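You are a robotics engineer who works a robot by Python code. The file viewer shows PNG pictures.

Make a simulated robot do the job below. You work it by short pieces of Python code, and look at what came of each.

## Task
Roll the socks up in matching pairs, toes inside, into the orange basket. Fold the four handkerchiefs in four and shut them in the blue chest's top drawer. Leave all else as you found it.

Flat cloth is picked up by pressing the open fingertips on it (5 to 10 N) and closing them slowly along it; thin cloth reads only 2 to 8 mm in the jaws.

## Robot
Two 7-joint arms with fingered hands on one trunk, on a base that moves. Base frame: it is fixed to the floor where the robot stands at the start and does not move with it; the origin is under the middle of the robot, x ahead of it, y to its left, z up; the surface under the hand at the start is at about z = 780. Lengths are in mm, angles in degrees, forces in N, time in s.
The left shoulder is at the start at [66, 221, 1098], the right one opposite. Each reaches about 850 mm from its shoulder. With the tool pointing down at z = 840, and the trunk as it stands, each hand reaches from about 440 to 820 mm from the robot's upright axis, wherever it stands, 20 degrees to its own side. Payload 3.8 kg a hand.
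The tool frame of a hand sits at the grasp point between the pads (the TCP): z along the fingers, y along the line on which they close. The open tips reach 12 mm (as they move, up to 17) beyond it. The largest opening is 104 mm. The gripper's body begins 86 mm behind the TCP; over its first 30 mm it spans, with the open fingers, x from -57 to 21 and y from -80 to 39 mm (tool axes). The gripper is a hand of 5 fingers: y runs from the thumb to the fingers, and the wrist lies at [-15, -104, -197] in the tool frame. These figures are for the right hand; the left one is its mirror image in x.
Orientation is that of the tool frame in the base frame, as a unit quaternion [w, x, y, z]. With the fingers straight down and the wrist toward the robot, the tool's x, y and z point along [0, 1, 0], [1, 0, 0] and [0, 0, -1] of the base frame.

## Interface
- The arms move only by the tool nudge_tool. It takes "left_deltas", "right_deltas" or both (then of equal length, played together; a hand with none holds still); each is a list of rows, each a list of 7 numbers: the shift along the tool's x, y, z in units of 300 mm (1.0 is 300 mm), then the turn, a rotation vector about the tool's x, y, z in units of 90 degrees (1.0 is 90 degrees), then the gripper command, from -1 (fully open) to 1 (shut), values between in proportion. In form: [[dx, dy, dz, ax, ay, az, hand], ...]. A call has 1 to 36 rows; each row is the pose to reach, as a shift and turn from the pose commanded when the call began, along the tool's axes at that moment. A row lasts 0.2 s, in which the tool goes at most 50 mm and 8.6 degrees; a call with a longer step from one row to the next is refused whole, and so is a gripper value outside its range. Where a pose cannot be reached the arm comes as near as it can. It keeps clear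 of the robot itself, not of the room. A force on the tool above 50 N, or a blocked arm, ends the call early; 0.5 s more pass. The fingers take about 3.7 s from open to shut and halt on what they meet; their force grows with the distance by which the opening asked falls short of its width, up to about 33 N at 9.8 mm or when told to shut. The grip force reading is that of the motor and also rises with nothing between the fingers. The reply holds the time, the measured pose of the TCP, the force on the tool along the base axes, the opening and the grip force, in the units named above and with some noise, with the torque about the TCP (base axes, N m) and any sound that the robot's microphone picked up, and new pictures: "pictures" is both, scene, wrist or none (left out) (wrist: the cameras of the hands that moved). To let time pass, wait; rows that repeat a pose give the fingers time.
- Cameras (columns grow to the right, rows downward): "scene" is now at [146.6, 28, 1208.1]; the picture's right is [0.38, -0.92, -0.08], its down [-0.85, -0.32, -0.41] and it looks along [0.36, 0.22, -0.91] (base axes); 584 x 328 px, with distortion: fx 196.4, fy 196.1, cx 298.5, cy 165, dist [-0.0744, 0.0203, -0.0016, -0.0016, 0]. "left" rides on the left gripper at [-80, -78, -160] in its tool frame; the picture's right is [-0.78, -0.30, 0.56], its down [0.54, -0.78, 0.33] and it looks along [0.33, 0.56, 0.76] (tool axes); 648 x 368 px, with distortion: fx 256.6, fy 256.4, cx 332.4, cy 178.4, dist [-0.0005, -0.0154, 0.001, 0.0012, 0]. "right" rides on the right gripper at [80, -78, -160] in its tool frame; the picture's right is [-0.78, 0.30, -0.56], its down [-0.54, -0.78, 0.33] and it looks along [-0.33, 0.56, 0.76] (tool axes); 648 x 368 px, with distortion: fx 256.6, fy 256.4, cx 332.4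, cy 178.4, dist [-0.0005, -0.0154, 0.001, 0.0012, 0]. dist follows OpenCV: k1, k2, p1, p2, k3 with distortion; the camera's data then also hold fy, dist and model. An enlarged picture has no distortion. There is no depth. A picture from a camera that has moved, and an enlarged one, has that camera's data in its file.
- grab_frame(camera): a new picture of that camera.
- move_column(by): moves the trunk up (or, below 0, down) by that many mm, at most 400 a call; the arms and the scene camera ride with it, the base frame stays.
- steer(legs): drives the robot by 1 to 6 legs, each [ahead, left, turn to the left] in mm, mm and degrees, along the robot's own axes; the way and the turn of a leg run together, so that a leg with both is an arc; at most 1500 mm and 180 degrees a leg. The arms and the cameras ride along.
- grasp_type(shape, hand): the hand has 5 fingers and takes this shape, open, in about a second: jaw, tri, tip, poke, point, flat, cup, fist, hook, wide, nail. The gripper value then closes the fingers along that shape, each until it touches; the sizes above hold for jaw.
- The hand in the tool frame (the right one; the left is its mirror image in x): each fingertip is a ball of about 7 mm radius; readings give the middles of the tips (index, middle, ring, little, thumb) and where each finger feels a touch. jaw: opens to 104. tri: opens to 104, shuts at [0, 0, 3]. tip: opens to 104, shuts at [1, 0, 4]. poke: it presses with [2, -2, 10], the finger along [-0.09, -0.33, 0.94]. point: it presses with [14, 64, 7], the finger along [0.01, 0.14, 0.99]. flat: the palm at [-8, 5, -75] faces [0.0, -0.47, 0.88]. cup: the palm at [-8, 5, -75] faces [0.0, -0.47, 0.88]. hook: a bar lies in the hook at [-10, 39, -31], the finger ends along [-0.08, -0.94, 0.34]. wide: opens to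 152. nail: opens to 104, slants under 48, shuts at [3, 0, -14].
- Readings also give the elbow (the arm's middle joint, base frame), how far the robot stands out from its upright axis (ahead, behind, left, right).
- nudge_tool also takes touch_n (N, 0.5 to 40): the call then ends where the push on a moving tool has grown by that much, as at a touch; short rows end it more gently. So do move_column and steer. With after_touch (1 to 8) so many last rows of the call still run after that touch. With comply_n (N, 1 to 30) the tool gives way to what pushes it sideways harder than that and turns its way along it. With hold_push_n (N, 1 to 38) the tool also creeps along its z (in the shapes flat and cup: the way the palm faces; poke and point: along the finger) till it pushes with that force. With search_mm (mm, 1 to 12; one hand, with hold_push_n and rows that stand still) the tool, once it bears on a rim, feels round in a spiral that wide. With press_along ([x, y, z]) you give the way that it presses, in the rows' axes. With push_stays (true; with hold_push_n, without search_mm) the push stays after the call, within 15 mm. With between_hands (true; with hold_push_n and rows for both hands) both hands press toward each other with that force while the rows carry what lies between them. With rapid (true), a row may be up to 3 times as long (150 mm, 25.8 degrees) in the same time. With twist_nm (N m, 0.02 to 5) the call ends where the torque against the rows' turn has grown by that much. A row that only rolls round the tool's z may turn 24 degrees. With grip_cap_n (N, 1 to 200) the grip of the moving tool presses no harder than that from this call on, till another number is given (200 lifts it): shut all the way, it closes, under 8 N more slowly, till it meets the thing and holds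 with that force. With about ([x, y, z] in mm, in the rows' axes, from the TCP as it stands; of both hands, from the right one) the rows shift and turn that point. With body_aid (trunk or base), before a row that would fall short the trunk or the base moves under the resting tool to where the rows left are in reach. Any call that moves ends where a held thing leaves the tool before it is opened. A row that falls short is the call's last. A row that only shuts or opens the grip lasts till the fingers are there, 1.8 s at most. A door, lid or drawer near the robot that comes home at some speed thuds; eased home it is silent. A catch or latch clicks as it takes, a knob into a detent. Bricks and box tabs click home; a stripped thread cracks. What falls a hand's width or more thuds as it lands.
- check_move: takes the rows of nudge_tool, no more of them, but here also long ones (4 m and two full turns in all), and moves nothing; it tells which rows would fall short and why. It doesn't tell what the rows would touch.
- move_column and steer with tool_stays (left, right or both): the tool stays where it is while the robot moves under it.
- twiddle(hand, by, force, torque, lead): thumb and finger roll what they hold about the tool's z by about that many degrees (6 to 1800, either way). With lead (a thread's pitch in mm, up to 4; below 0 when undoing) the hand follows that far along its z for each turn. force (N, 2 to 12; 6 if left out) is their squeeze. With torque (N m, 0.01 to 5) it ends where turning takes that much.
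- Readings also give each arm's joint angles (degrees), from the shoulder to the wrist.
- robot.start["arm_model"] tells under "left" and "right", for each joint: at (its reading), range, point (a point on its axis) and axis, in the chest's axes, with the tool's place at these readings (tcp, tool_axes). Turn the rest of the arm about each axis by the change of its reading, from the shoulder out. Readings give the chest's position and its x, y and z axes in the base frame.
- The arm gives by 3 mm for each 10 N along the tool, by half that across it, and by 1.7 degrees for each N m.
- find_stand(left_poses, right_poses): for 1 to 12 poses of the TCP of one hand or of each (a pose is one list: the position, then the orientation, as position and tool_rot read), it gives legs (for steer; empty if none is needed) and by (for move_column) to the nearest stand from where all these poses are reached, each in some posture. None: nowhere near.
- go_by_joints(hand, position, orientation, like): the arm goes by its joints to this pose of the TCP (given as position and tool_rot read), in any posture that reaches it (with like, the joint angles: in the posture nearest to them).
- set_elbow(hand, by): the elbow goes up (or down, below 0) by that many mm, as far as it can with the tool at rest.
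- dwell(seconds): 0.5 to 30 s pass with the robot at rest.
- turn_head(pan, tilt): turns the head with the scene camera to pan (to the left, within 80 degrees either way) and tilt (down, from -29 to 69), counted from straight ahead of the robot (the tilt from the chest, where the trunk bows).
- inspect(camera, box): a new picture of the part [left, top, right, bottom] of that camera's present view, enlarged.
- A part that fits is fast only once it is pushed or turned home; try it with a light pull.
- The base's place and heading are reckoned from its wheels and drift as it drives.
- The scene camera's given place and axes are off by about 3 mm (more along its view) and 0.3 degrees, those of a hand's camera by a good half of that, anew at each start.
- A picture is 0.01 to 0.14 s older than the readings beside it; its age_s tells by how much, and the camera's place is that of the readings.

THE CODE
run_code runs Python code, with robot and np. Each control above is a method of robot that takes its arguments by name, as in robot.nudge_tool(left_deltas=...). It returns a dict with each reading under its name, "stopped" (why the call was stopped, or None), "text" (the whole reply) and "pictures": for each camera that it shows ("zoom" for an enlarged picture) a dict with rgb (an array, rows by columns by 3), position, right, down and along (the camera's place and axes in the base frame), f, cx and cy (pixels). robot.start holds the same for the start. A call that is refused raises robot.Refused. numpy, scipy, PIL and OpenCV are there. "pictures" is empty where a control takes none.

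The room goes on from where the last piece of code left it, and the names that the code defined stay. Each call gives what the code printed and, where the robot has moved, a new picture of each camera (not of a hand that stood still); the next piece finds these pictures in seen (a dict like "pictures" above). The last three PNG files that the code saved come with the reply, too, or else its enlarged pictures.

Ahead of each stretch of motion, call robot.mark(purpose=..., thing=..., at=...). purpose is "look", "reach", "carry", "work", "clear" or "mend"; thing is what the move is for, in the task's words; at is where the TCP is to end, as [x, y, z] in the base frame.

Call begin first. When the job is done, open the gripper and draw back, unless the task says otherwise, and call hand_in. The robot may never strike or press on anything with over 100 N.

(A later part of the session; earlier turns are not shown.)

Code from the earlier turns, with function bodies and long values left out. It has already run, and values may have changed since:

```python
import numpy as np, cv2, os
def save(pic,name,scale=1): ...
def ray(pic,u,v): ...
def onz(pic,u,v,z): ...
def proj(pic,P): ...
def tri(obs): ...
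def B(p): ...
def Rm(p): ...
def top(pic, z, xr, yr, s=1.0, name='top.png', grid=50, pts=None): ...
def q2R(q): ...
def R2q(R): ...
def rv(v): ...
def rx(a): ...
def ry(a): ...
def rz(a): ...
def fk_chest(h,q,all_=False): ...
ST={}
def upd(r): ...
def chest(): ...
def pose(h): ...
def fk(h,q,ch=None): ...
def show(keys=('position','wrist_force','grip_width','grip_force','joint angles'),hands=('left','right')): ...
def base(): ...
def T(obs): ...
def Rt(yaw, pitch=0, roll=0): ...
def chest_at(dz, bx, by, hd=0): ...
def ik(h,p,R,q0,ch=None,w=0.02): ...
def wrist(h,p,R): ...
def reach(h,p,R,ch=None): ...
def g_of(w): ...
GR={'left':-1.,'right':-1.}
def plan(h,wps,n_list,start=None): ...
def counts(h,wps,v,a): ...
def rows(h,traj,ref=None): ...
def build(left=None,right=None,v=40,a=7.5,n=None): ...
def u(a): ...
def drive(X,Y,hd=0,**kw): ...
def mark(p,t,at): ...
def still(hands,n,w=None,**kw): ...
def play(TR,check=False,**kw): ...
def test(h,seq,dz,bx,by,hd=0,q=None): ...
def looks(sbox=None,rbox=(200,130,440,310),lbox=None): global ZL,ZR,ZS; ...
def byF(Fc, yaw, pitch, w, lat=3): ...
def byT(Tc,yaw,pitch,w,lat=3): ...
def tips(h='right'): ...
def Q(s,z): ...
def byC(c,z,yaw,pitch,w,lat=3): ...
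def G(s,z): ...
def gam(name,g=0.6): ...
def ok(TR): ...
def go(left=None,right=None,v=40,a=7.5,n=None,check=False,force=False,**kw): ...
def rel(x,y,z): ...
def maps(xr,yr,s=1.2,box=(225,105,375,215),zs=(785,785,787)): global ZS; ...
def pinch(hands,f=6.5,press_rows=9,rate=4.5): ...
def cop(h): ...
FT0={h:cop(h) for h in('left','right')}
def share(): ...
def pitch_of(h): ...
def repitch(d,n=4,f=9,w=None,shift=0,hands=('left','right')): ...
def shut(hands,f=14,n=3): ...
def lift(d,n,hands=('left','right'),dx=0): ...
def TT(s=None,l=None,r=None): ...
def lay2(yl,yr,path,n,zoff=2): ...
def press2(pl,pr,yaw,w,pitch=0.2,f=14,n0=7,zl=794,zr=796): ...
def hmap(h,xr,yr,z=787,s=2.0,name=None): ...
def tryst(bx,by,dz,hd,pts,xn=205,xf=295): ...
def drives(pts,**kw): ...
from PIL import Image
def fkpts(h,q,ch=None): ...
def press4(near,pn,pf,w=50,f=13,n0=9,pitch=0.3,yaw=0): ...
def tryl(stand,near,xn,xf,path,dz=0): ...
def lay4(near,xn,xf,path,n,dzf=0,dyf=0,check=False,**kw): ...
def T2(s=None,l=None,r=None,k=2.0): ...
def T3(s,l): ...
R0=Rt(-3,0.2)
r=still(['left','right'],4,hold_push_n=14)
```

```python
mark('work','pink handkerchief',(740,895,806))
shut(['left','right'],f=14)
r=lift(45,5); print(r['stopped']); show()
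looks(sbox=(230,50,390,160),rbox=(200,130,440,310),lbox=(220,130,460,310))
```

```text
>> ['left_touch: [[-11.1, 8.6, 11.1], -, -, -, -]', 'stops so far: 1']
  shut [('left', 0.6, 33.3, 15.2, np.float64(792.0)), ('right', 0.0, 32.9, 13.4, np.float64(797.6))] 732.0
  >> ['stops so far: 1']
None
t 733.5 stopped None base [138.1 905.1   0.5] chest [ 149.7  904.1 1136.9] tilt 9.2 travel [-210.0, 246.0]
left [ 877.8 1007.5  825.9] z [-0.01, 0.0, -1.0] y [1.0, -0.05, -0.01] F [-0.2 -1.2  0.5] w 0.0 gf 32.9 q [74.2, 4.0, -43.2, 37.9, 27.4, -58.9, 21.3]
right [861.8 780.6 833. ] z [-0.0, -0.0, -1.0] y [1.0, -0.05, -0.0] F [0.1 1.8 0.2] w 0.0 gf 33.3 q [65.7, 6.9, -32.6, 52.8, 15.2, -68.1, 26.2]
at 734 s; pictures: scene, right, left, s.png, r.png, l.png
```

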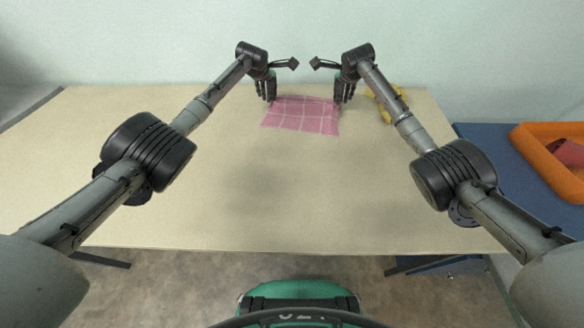

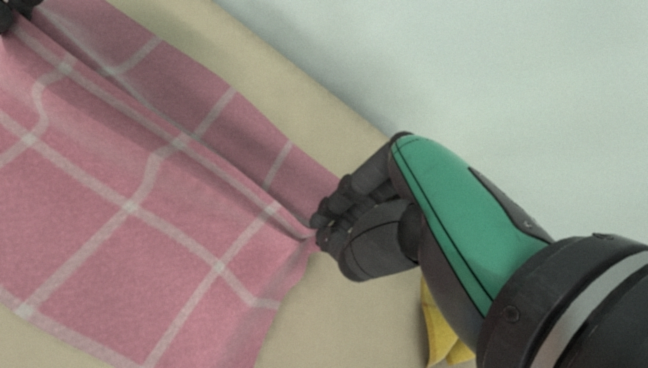

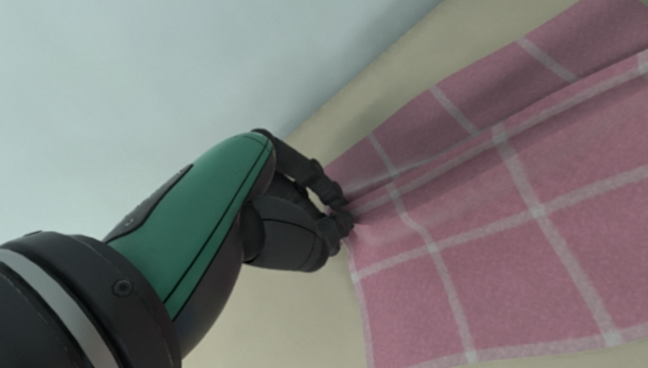

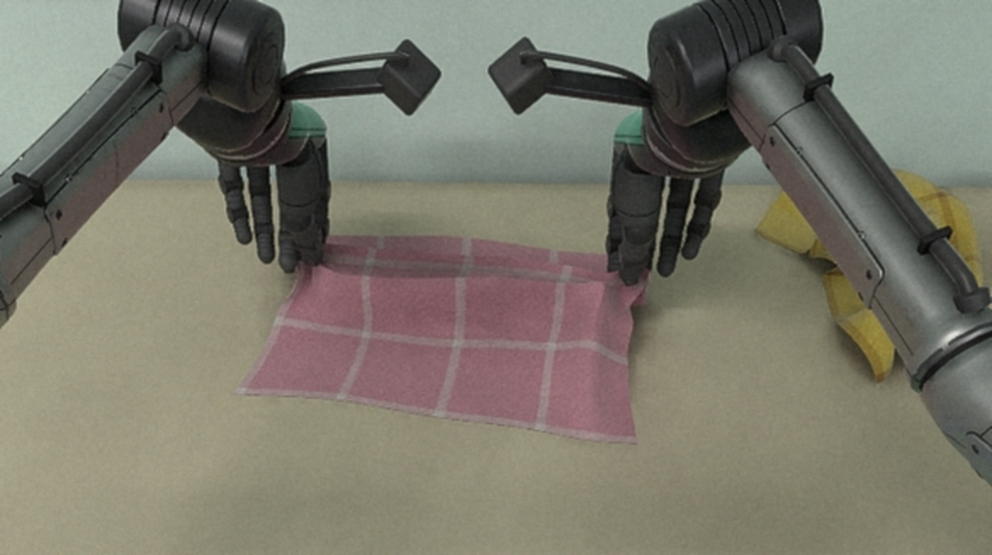

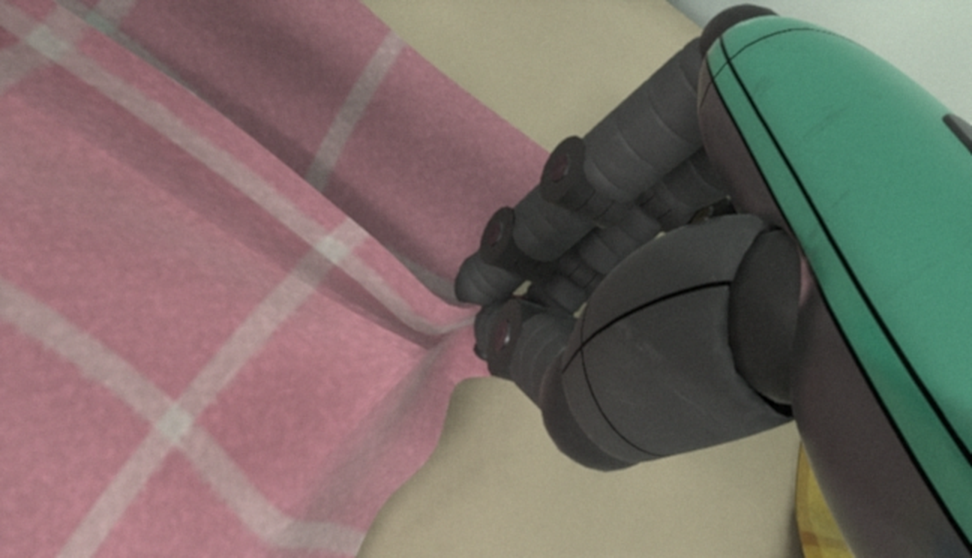

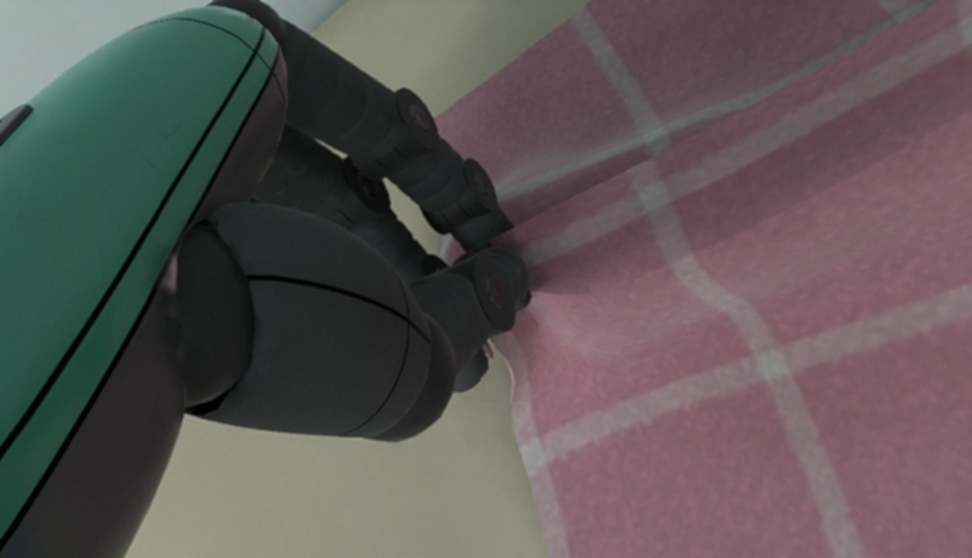

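```python
r=go(left=[((868,1006,900),Rt(-2,0),0),((820,1006,945),Rt(0,0),0),((665,1006,952),Rt(0,0),0)],right=[((858,782,903),Rt(-2,0),0),((818,781.5,947),Rt(0,0),0),((665,781.5,954),Rt(0,0),0)],n=[4,3,7]); print(r['stopped']); show()
looks(sbox=(220,70,400,200),rbox=(0,0,400,368),lbox=(250,0,648,368))
```

```text
>> ['stops so far: 1']
None
t 739.2 stopped None base [138.2 905.1   0.5] chest [ 150.2  904.1 1136.8] tilt 9.2 travel [-210.0, 246.0]
left [ 665.1 1005.9  950.3] z [0.0, -0.0, -1.0] y [1.0, -0.0, 0.0] F [ 0.1 -0.6  0.3] w 0.0 gf 33.0 q [56.1, 26.7, -38.7, 114.4, 27.9, -103.2, 45.1]
right [664.7 781.4 951.7] z [-0.0, 0.0, -1.0] y [1.0, -0.0, -0.0] F [0.3 1.3 0.5] w 0.0 gf 32.7 q [50.1, 24.7, -29.9, 116.3, 23.9, -105.7, 38.3]
at 740 s; pictures: scene, right, left, s.png, r.png, l.png
```

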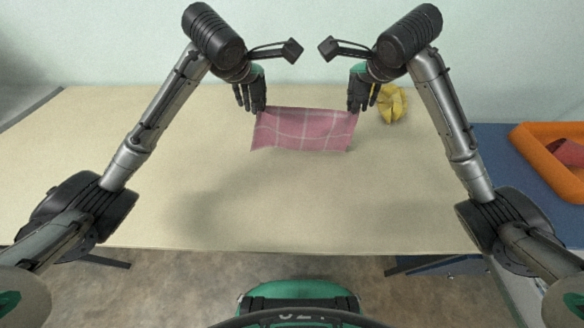

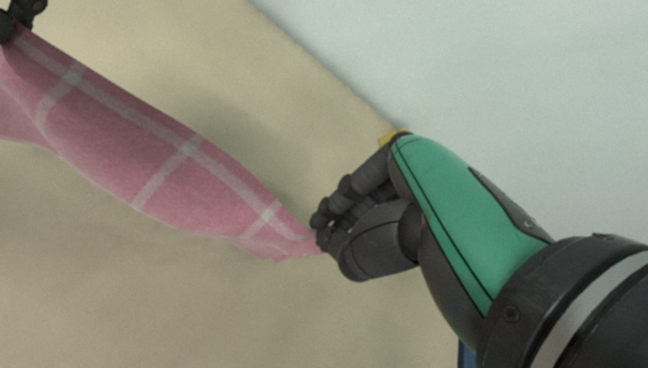

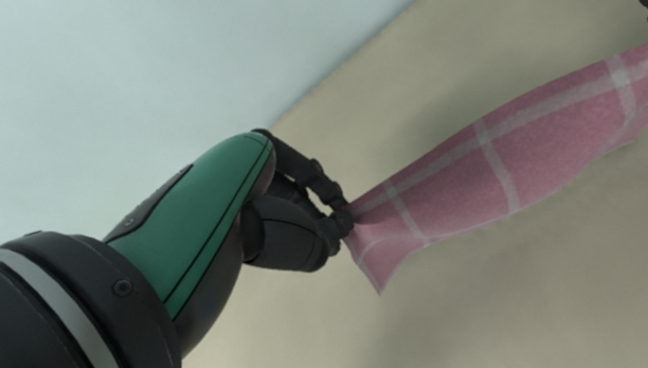

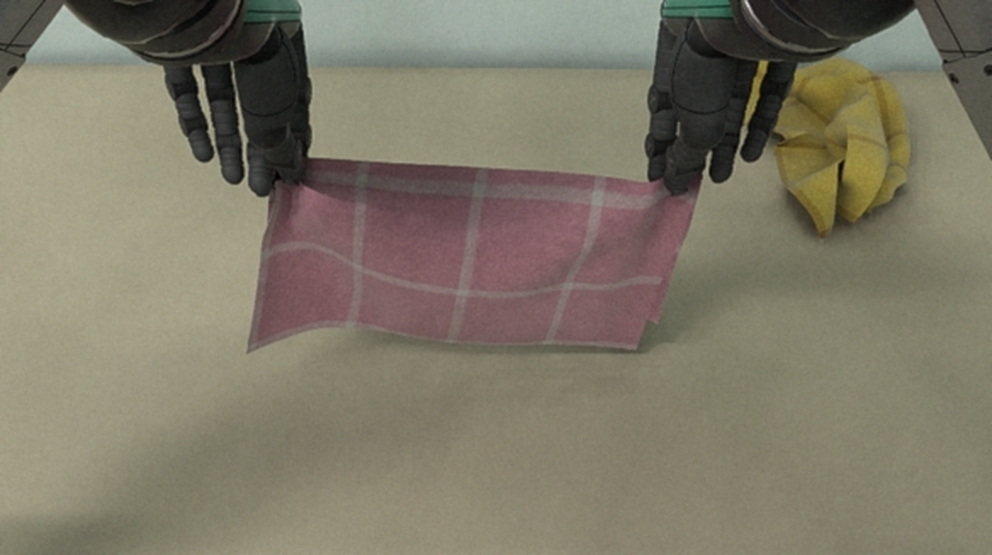

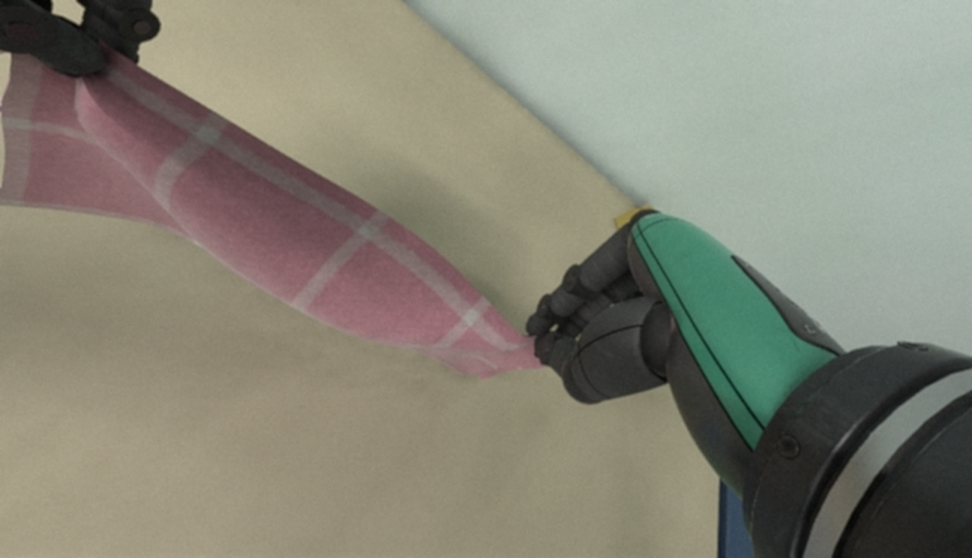

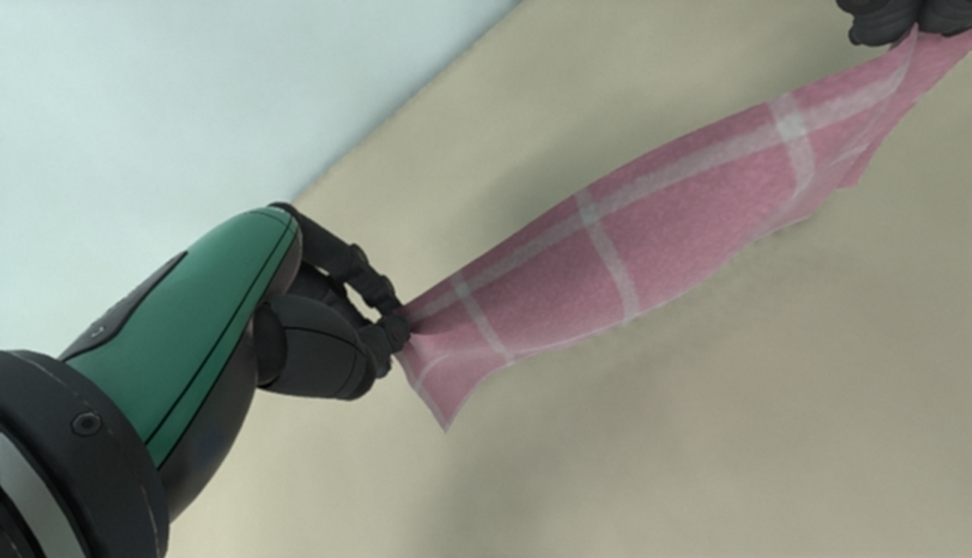

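```python
r=lay2(1006,781.5,[(653,924,0),(667,902,2),(705,863,10),(747,827,20),(783,806,25)],[3,2,4,4,4]); print(r['stopped']); show()
looks(sbox=(220,70,400,200),rbox=(0,0,400,368),lbox=(250,0,648,368))
```

```text
>> ['stops so far: 1']
None
t 744.2 stopped None base [138.2 905.1   0.5] chest [ 149.8  904.1 1137.4] tilt 9.1 travel [-210.0, 246.0]
left [ 782.4 1005.6  806.7] z [-0.42, -0.0, -0.91] y [0.91, -0.0, -0.42] F [-0.4 -0.5  0.4] w 0.0 gf 33.4 q [73.1, 4.3, -42.4, 41.2, 34.8, -84.1, 22.5]
right [784.1 782.3 808.7] z [-0.42, -0.0, -0.91] y [0.91, 0.01, -0.42] F [0.3 1.1 1.1] w 0.0 gf 33.3 q [69.6, 5.9, -34.3, 45.3, 28.5, -86.9, 19.2]
at 745 s; pictures: scene, right, left, s.png, r.png, l.png
```

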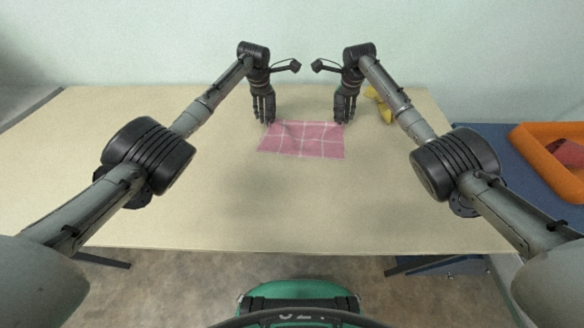

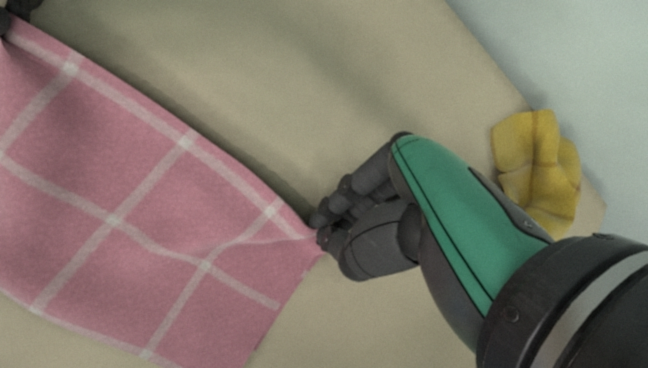

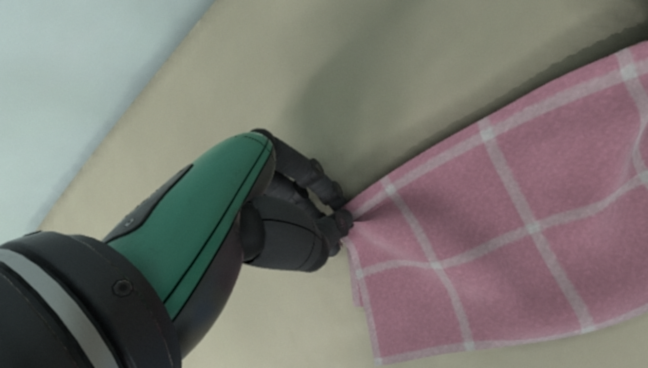

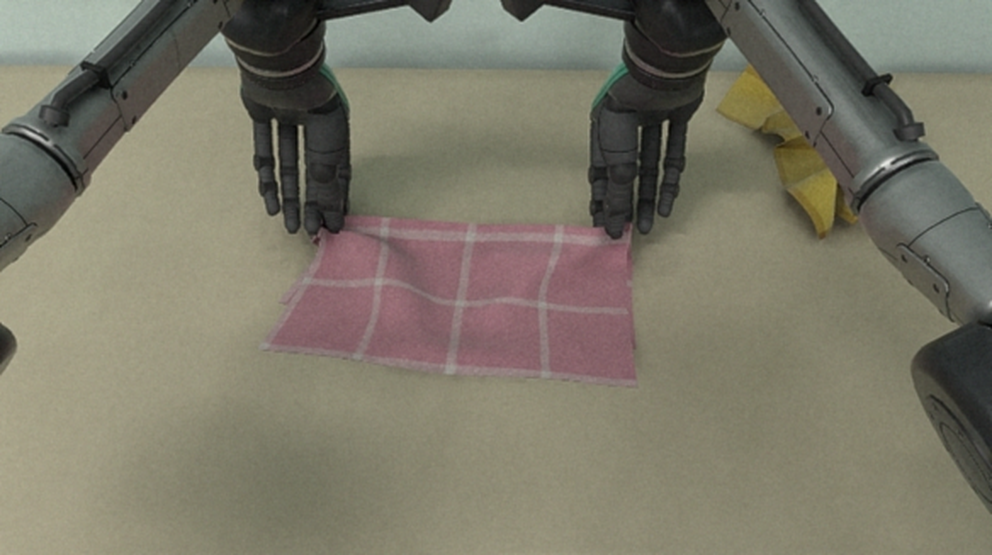

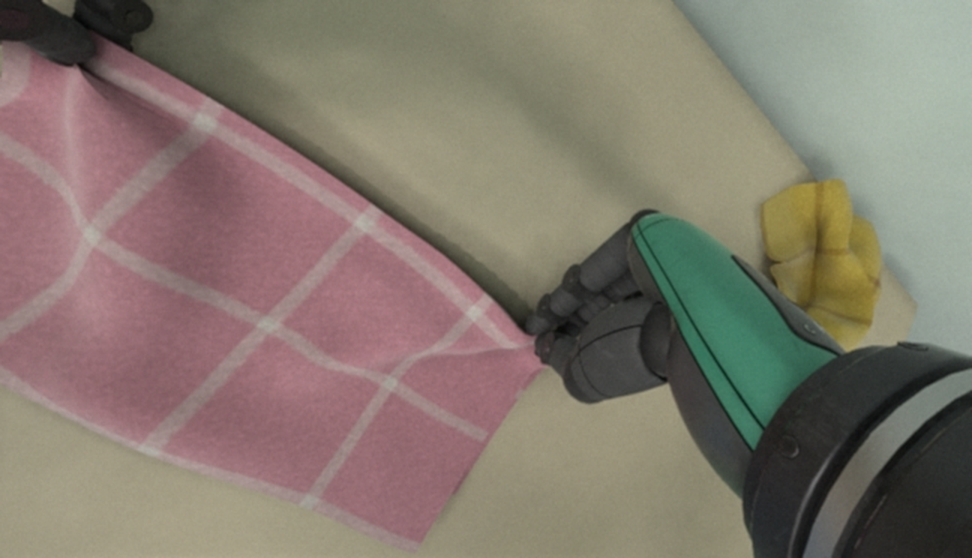

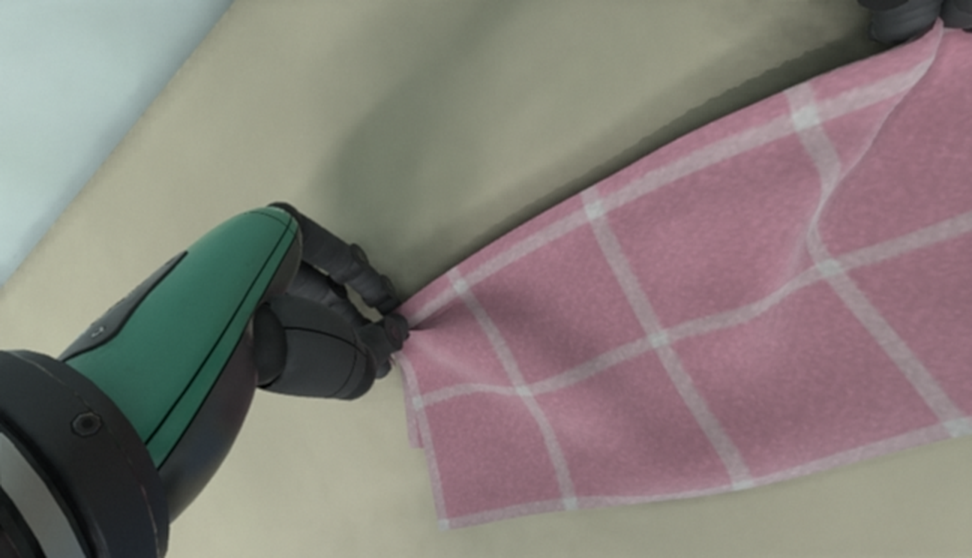

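```python
Zs1=robot.inspect(camera='scene',box=[245,105,295,165])['pictures']['zoom']
Zs2=robot.inspect(camera='scene',box=[315,105,365,165])['pictures']['zoom']
Image.fromarray(np.hstack([Zs1['rgb'],Zs2['rgb']])).resize((2*Zs1['rgb'].shape[1]*2,Zs1['rgb'].shape[0]*2),Image.BICUBIC).save('s.png')
ZL=robot.inspect(camera='left',box=[310,200,430,368])['pictures']['zoom'];save(ZL,'l.png',2)
ZR=robot.inspect(camera='right',box=[200,220,350,368])['pictures']['zoom'];save(ZR,'r.png',2)
```

```text
at 750 s; pictures: l.png, r.png
```

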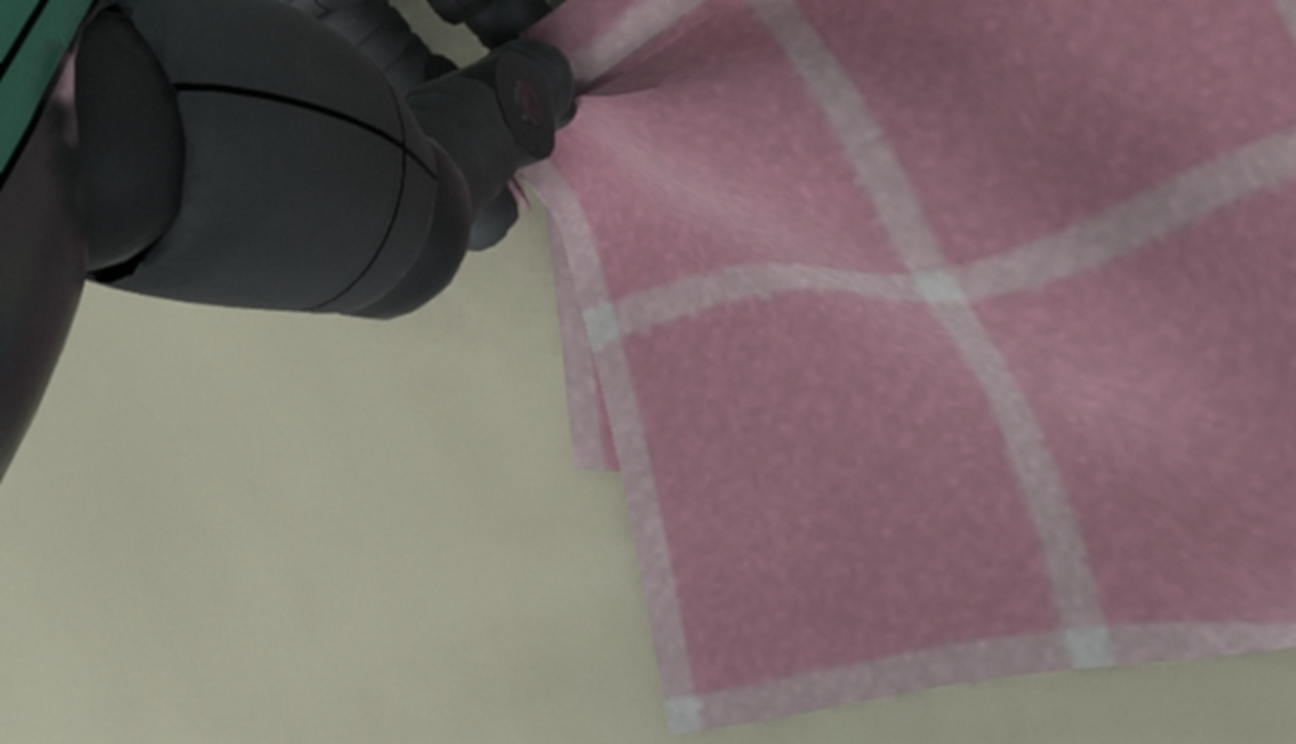

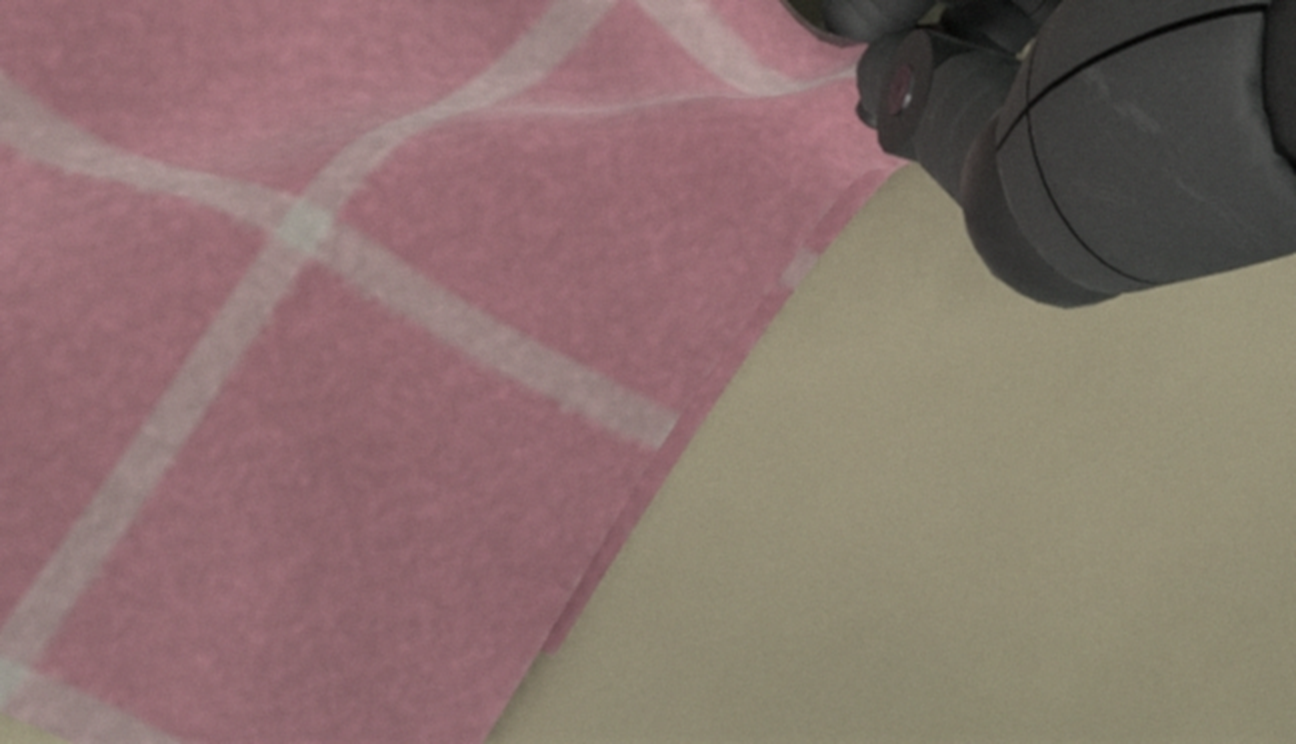

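```python
maps((600,840),(720,1070),1.4,box=(230,90,380,180),zs=(782,783,784))
pl_=robot.grab_frame(camera='left')['pictures']['left'];pr_=robot.grab_frame(camera='right')['pictures']['right']
Image.fromarray(np.hstack([top(pl_,782,(600,840),(930,1070),3.5,None,20),top(pr_,784,(600,840),(720,860),3.5,None,20)])).save('b.png')
for h in ('left','right'): print(tips(h)[[0,1,2,4]])
```

```text
[[ 792.5  999.   796.1]
 [ 772.8 1015.8  813.8]
 [ 781.8 1034.   806.4]
 [ 784.8  999.5  807. ]]
[[784.  789.8 805.1]
 [782.7 770.3 802.9]
 [783.5 754.1 809.5]
 [776.7 779.9 810.3]]
at 753 s; pictures: a.png, b.png
```

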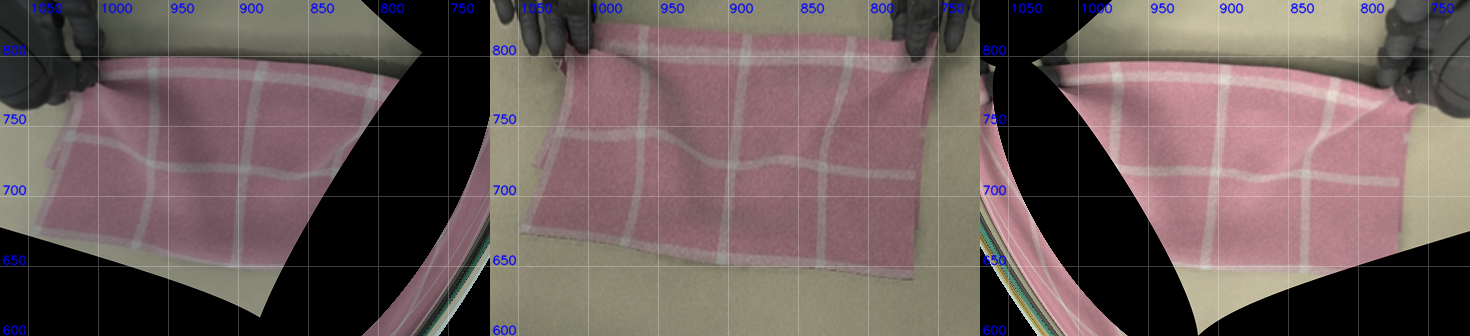

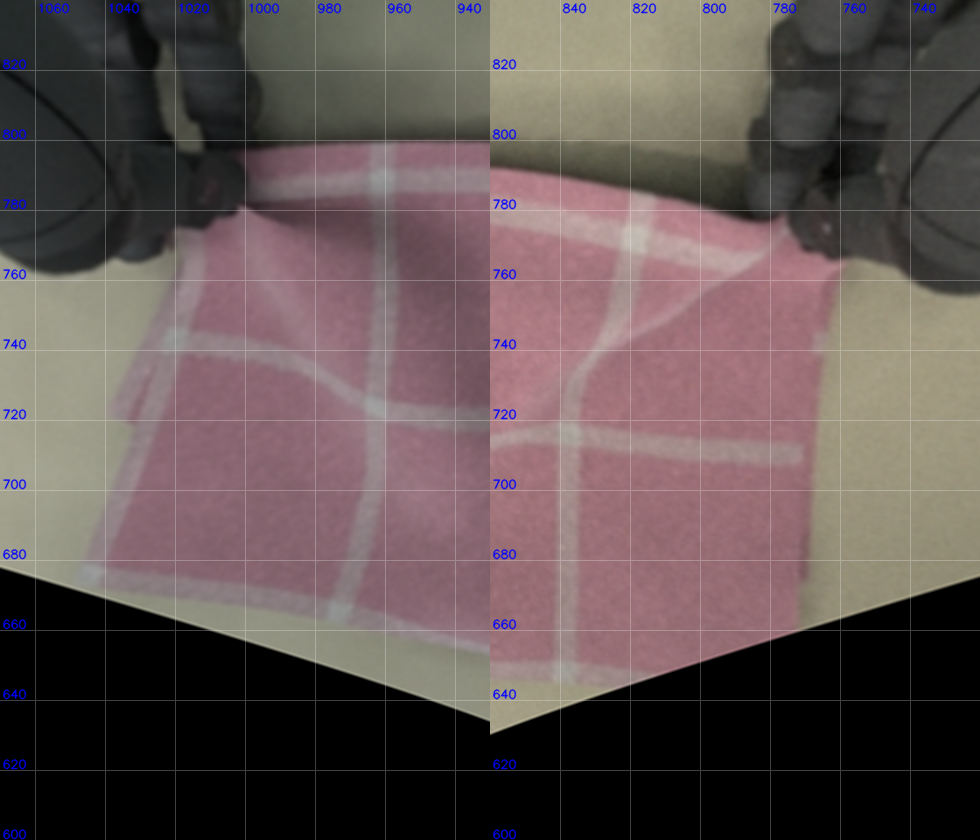

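```python
mark('clear','pink handkerchief',(800,1006,870))
r=go(left=[((798,1006,812),Rt(0,22),28),((806,1006,835),Rt(0,15),32)],right=[((794,781.5,814),Rt(0,22),26),((798,781.5,837),Rt(0,15),30)],n=[6,2]); print(r['stopped']); show()
if r['stopped']:
    for h in('left','right'): GR[h]=g_of(ST[h+'_grip_width'])
maps((600,860),(720,1070),1.4,box=(230,90,380,180),zs=(782,783,784))
```

```text
>> ['stops so far: 1']
None
t 755.3 stopped None base [138.2 905.1   0.4] chest [ 150.   904.1 1137.4] tilt 9.2 travel [-210.0, 246.0]
left [ 806.3 1006.3  834.7] z [-0.26, 0.0, -0.97] y [0.97, 0.0, -0.26] F [ 0.1 -0.4  0.6] w 31.7 gf 0.1 q [71.2, 7.9, -42.6, 51.6, 31.4, -81.2, 26.1]
right [797.7 780.6 837.5] z [-0.26, 0.0, -0.97] y [0.97, -0.0, -0.26] F [0.2 1.3 0.5] w 29.1 gf 0.1 q [65.4, 10.2, -34.0, 59.6, 25.9, -85.5, 23.3]
at 755 s; pictures: scene, right, left, a.png
```

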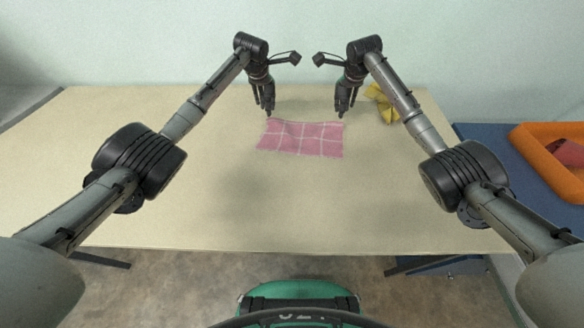

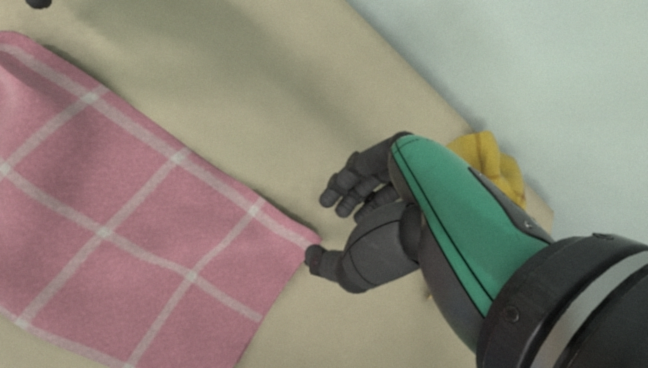

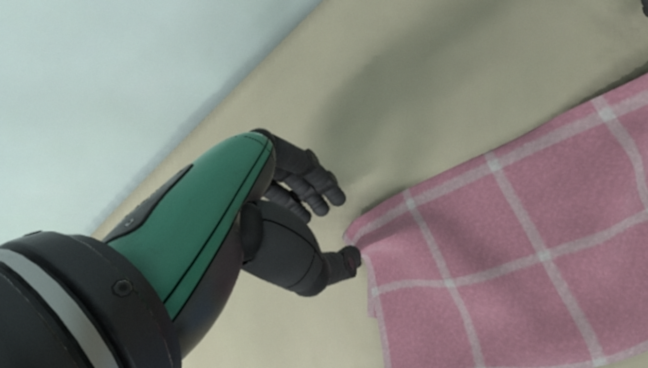

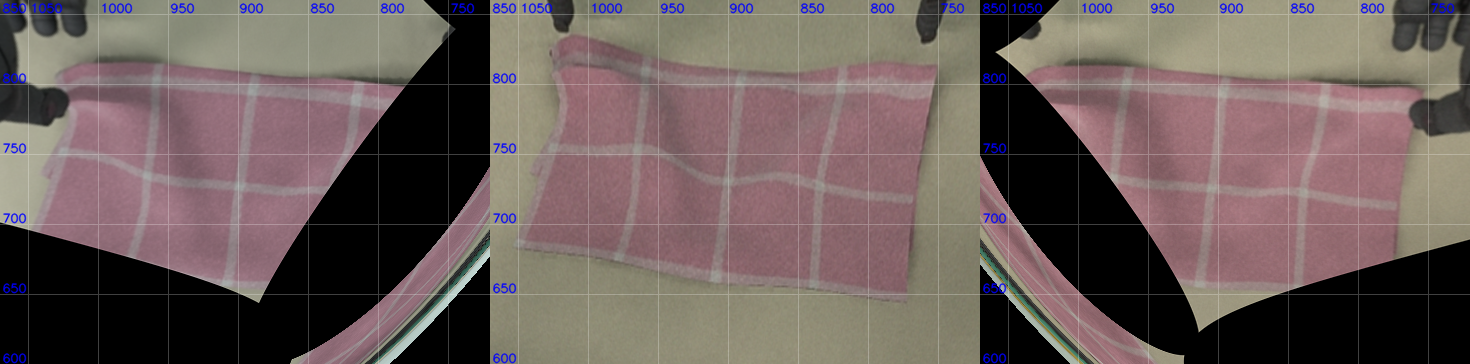

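```python
ZS=robot.inspect(camera='scene',box=[245,105,355,170])['pictures']['zoom'];save(ZS,'s.png',2)
ZL=robot.inspect(camera='left',box=[320,170,500,340])['pictures']['zoom'];save(ZL,'l.png',2)
ZR=robot.inspect(camera='right',box=[0,10,160,200])['pictures']['zoom'];save(ZR,'r.png',2)
```

```text
at 755 s; pictures: s.png, l.png, r.png
```

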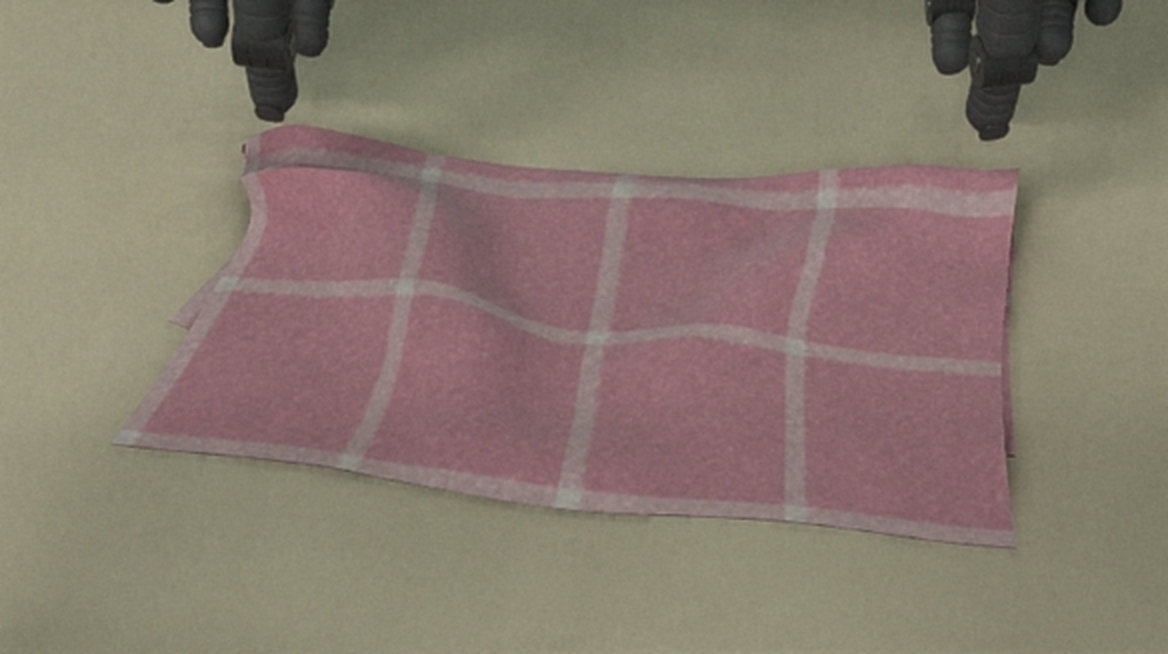

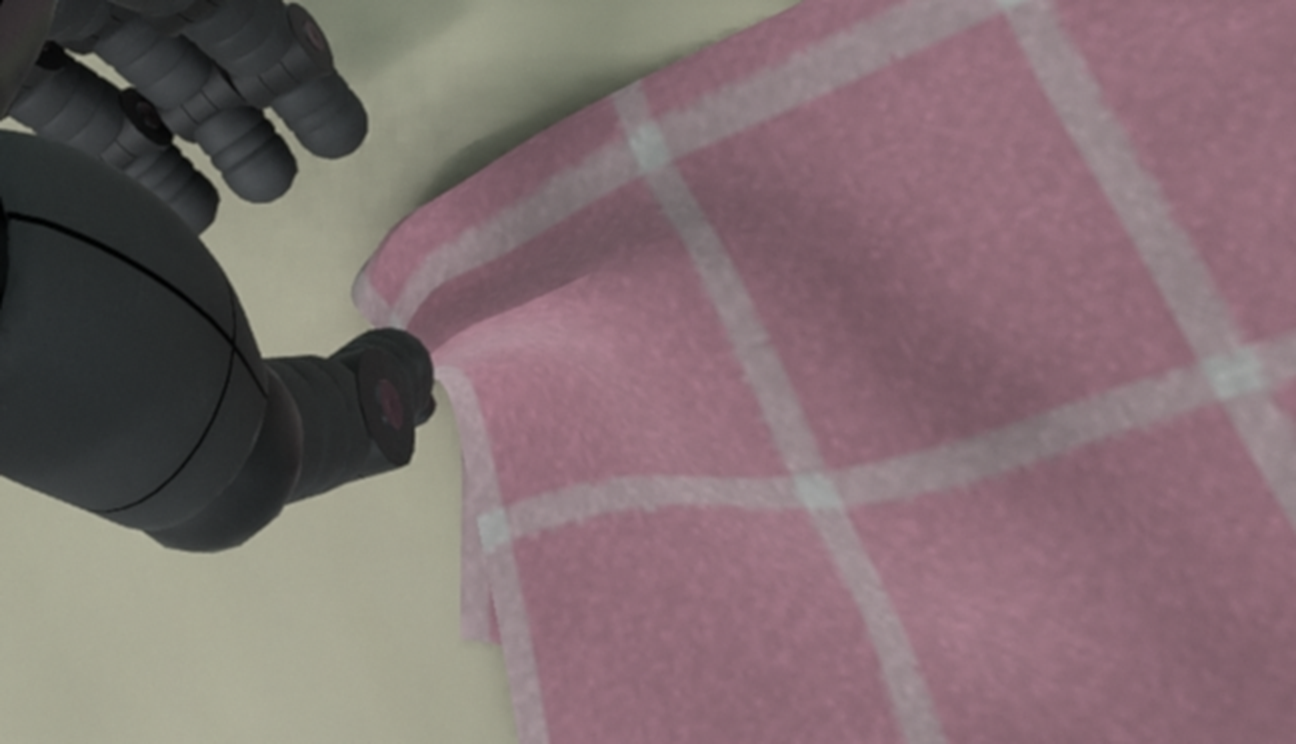

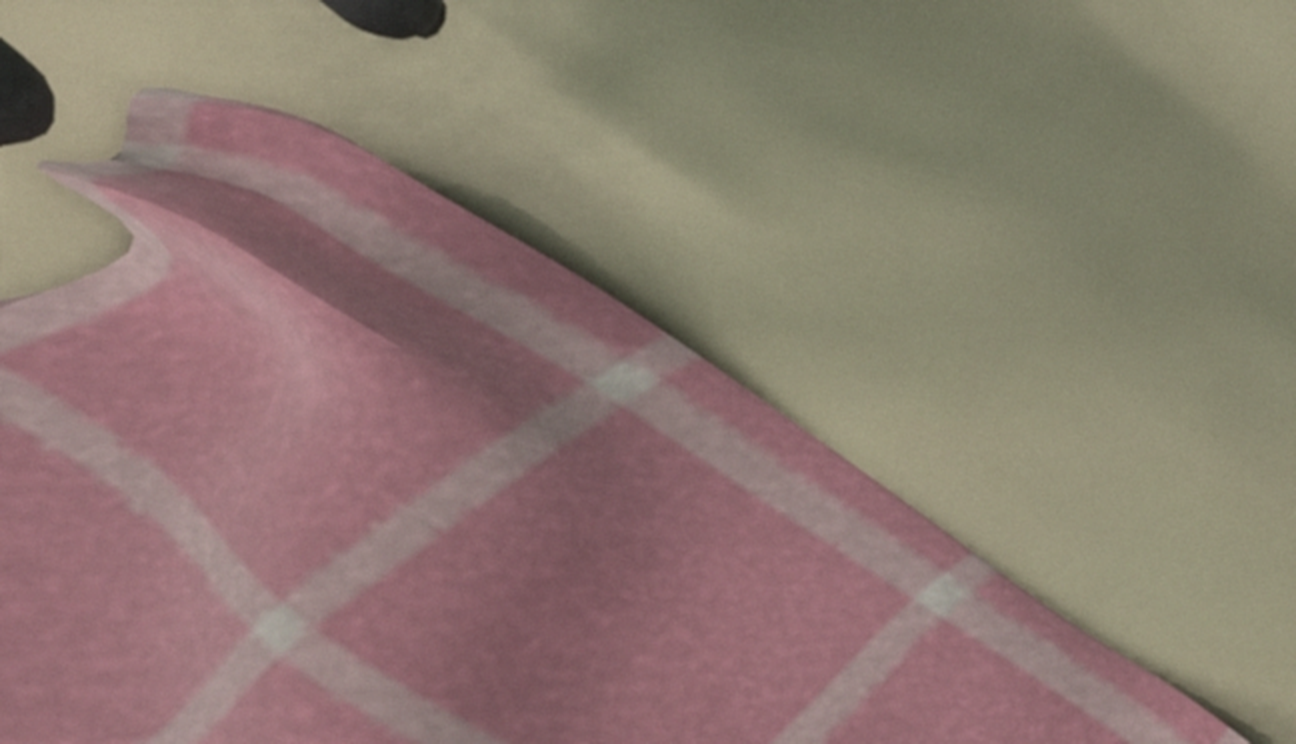

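```python
k=2.0
print('crest1 end',T2((243,176),None,(42,165)))
print('crest2 end',T2((250,137),(355,290),(145,90)))
print('stripe end',T2((250,163),(397,320),(150,158)))
print('cross q1',T2((431,175),(647,146),(625,381)))
print('cross mid',T2((622,189),(1010,0),(945,598)))
print('q row q1',T2((405,287),(818,491),(279,627)))
print('q row end',T2((227,284),(494,530),None))
print('bottom corner L',T2((168,321),(463,640),None))
for nm,(u_,v_) in dict(topL=(112,443),botL=(168,321),topR=(1016,548),botR=(1014,456)).items():
    print(nm,Rm(hit(ZS,u_/k,v_/k,783)) if 'hit' in globals() else None)
ZR2=robot.inspect(camera='right',box=[170,140,340,300])['pictures']['zoom'];save(ZR2,'r.png',2)
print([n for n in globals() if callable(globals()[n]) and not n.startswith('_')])
```

```text
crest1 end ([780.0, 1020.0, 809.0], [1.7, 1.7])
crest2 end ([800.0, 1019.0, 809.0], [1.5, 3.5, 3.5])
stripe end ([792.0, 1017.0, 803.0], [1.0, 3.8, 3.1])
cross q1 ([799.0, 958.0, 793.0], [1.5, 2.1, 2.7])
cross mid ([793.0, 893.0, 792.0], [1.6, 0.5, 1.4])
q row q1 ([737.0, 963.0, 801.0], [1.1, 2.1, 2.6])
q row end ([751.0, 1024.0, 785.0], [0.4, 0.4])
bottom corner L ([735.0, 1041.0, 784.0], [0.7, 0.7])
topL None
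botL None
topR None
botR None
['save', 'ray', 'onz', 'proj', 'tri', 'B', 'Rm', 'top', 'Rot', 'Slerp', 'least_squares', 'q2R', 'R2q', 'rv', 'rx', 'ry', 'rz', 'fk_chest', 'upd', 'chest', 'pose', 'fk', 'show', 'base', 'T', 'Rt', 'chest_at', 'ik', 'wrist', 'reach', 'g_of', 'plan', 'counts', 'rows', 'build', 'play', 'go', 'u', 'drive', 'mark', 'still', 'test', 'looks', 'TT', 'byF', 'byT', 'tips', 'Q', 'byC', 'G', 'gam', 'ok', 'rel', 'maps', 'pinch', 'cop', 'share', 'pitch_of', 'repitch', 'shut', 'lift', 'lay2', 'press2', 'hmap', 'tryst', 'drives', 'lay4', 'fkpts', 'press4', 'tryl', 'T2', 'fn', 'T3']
at 755 s; pictures: r.png
```

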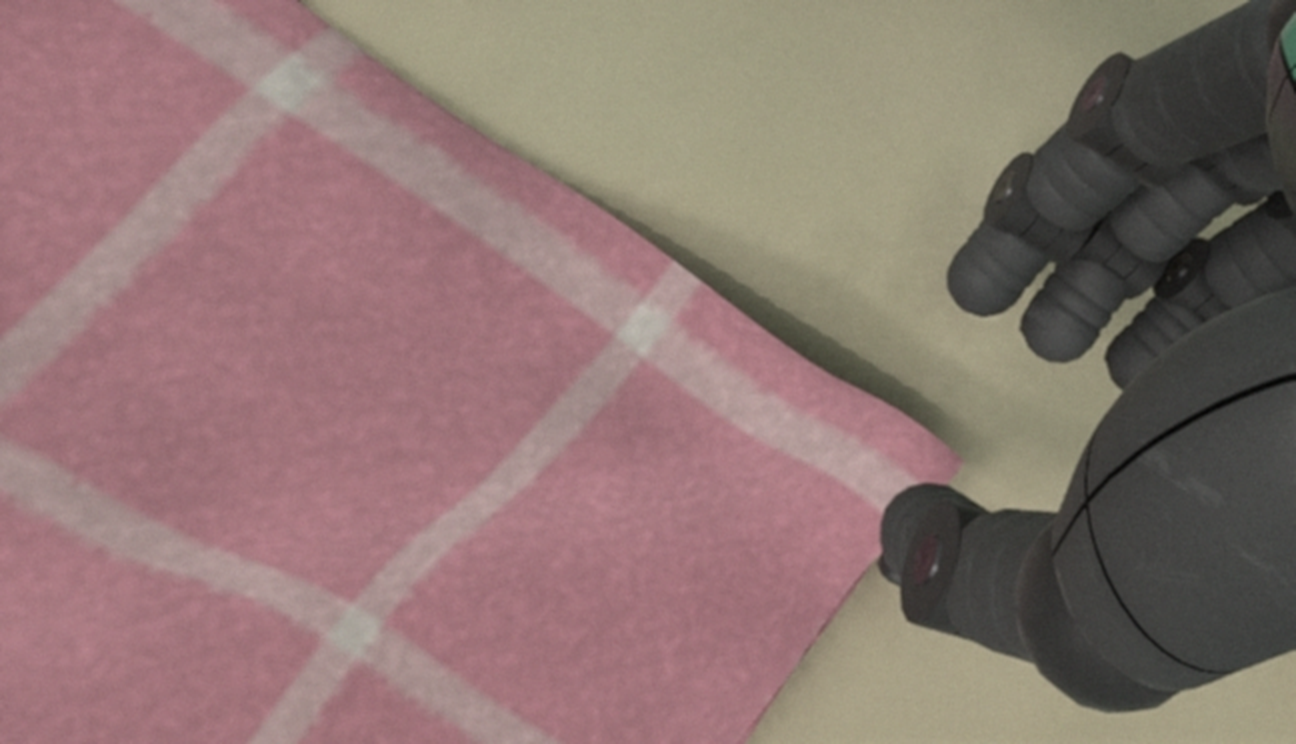

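```python
ZR=ZR2
print('cross q3',T2((826,197),None,(643,328)),'end R',T2((1018,170),None,(963,462)),'q row q3',T2((796,346),None,(355,635)))
for nm,(u_,v_) in dict(topL=(112,443),botL=(168,321),topR=(1016,548),botR=(1014,456)).items(): print(nm,Rm(onz(ZS,u_/2,v_/2,784)))
R1=Rt(0,-12); TL={}
for h in('left','right'):
    p,R=pose(h); TL[h]=(tips(h)-p)@R; print(h,(R1@TL[h].T).T)
aL=np.array([797,1005,800])-R1@TL['left'][4]; aR=np.array([774,781,802.5])-R1@TL['right'][4]
print(aL,aR)
```

```text
cross q3 ([786.0, 824.0, 794.0], [2.0, 2.0]) end R ([794.0, 758.0, 799.0], [1.8, 1.8]) q row q3 ([723.0, 837.0, 788.0], [1.9, 1.9])
topL [ 682.5 1053.   784. ]
botL [ 735.7 1042.2  784. ]
topR [643.2 772.6 784. ]
botR [679.7 768.6 784. ]
left [[ 22.9  -5.1   1. ]
 [ 22.7  11.3   0. ]
 [ 22.7  27.3   4.6]
 [ 21.6  41.9  17. ]
 [-22.2   0.5  -8.3]]
right [[ 22.7   6.1   1. ]
 [ 23.1 -11.3   0.4]
 [ 22.6 -27.    4.6]
 [ 21.1 -43.3  17. ]
 [-22.4  -0.1  -7. ]]
[ 819.2 1004.5  808.3] [796.4 781.1 809.5]
at 755 s; pictures: none, as the robot has not moved
```

```python
aL=np.array([797,1006,799.5])-R1@TL['left'][4]; aR=np.array([771,776,801.5])-R1@TL['right'][4]
mark('work','pink handkerchief fold',tuple(aL+np.array([32,8,0])))
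r=go(left=[(aL+[0,0,24],R1,None),(aL,R1,None)],right=[(aR+[0,0,22],R1,None),(aR,R1,None)],n=[4,3]); print(r['stopped'])
r=go(left=[(aL+[28,8,0],R1,None)],right=[(aR+[26,-3,0],R1,None)],n=[6]); print(r['stopped']); show()
for h in('left','right'): print(tips(h)[4])
ZS=robot.inspect(camera='scene',box=[245,100,355,165])['pictures']['zoom'];save(ZS,'s.png',2)
ZL=robot.inspect(camera='left',box=[310,190,490,368])['pictures']['zoom'];save(ZL,'l.png',2)
ZR=robot.inspect(camera='right',box=[170,190,350,368])['pictures']['zoom'];save(ZR,'r.png',2)
```

```text
>> ['stops so far: 1']
None
  >> ['stops so far: 1']
None
t 758.8 stopped None base [138.2 905.1   0.4] chest [ 149.9  904.1 1137.3] tilt 9.2 travel [-210.0, 246.0]
left [ 847.1 1013.8  808. ] z [0.2, -0.0, -0.98] y [0.98, -0.0, 0.2] F [-0.3 -0.4  0.4] w 31.7 gf 0.0 q [58.6, 16.5, -46.7, 68.1, 14.4, -56.8, 39.6]
right [820.5 773.4 809.2] z [0.21, -0.0, -0.98] y [0.98, -0.0, 0.21] F [0.3 1.2 0.8] w 29.1 gf 0.0 q [49.1, 19.3, -37.1, 79.6, 10.5, -61.3, 35.4]
[ 824.9 1014.3  799.8]
[798.1 773.3 802.2]
at 759 s; pictures: scene, right, left, s.png, l.png, r.png
```

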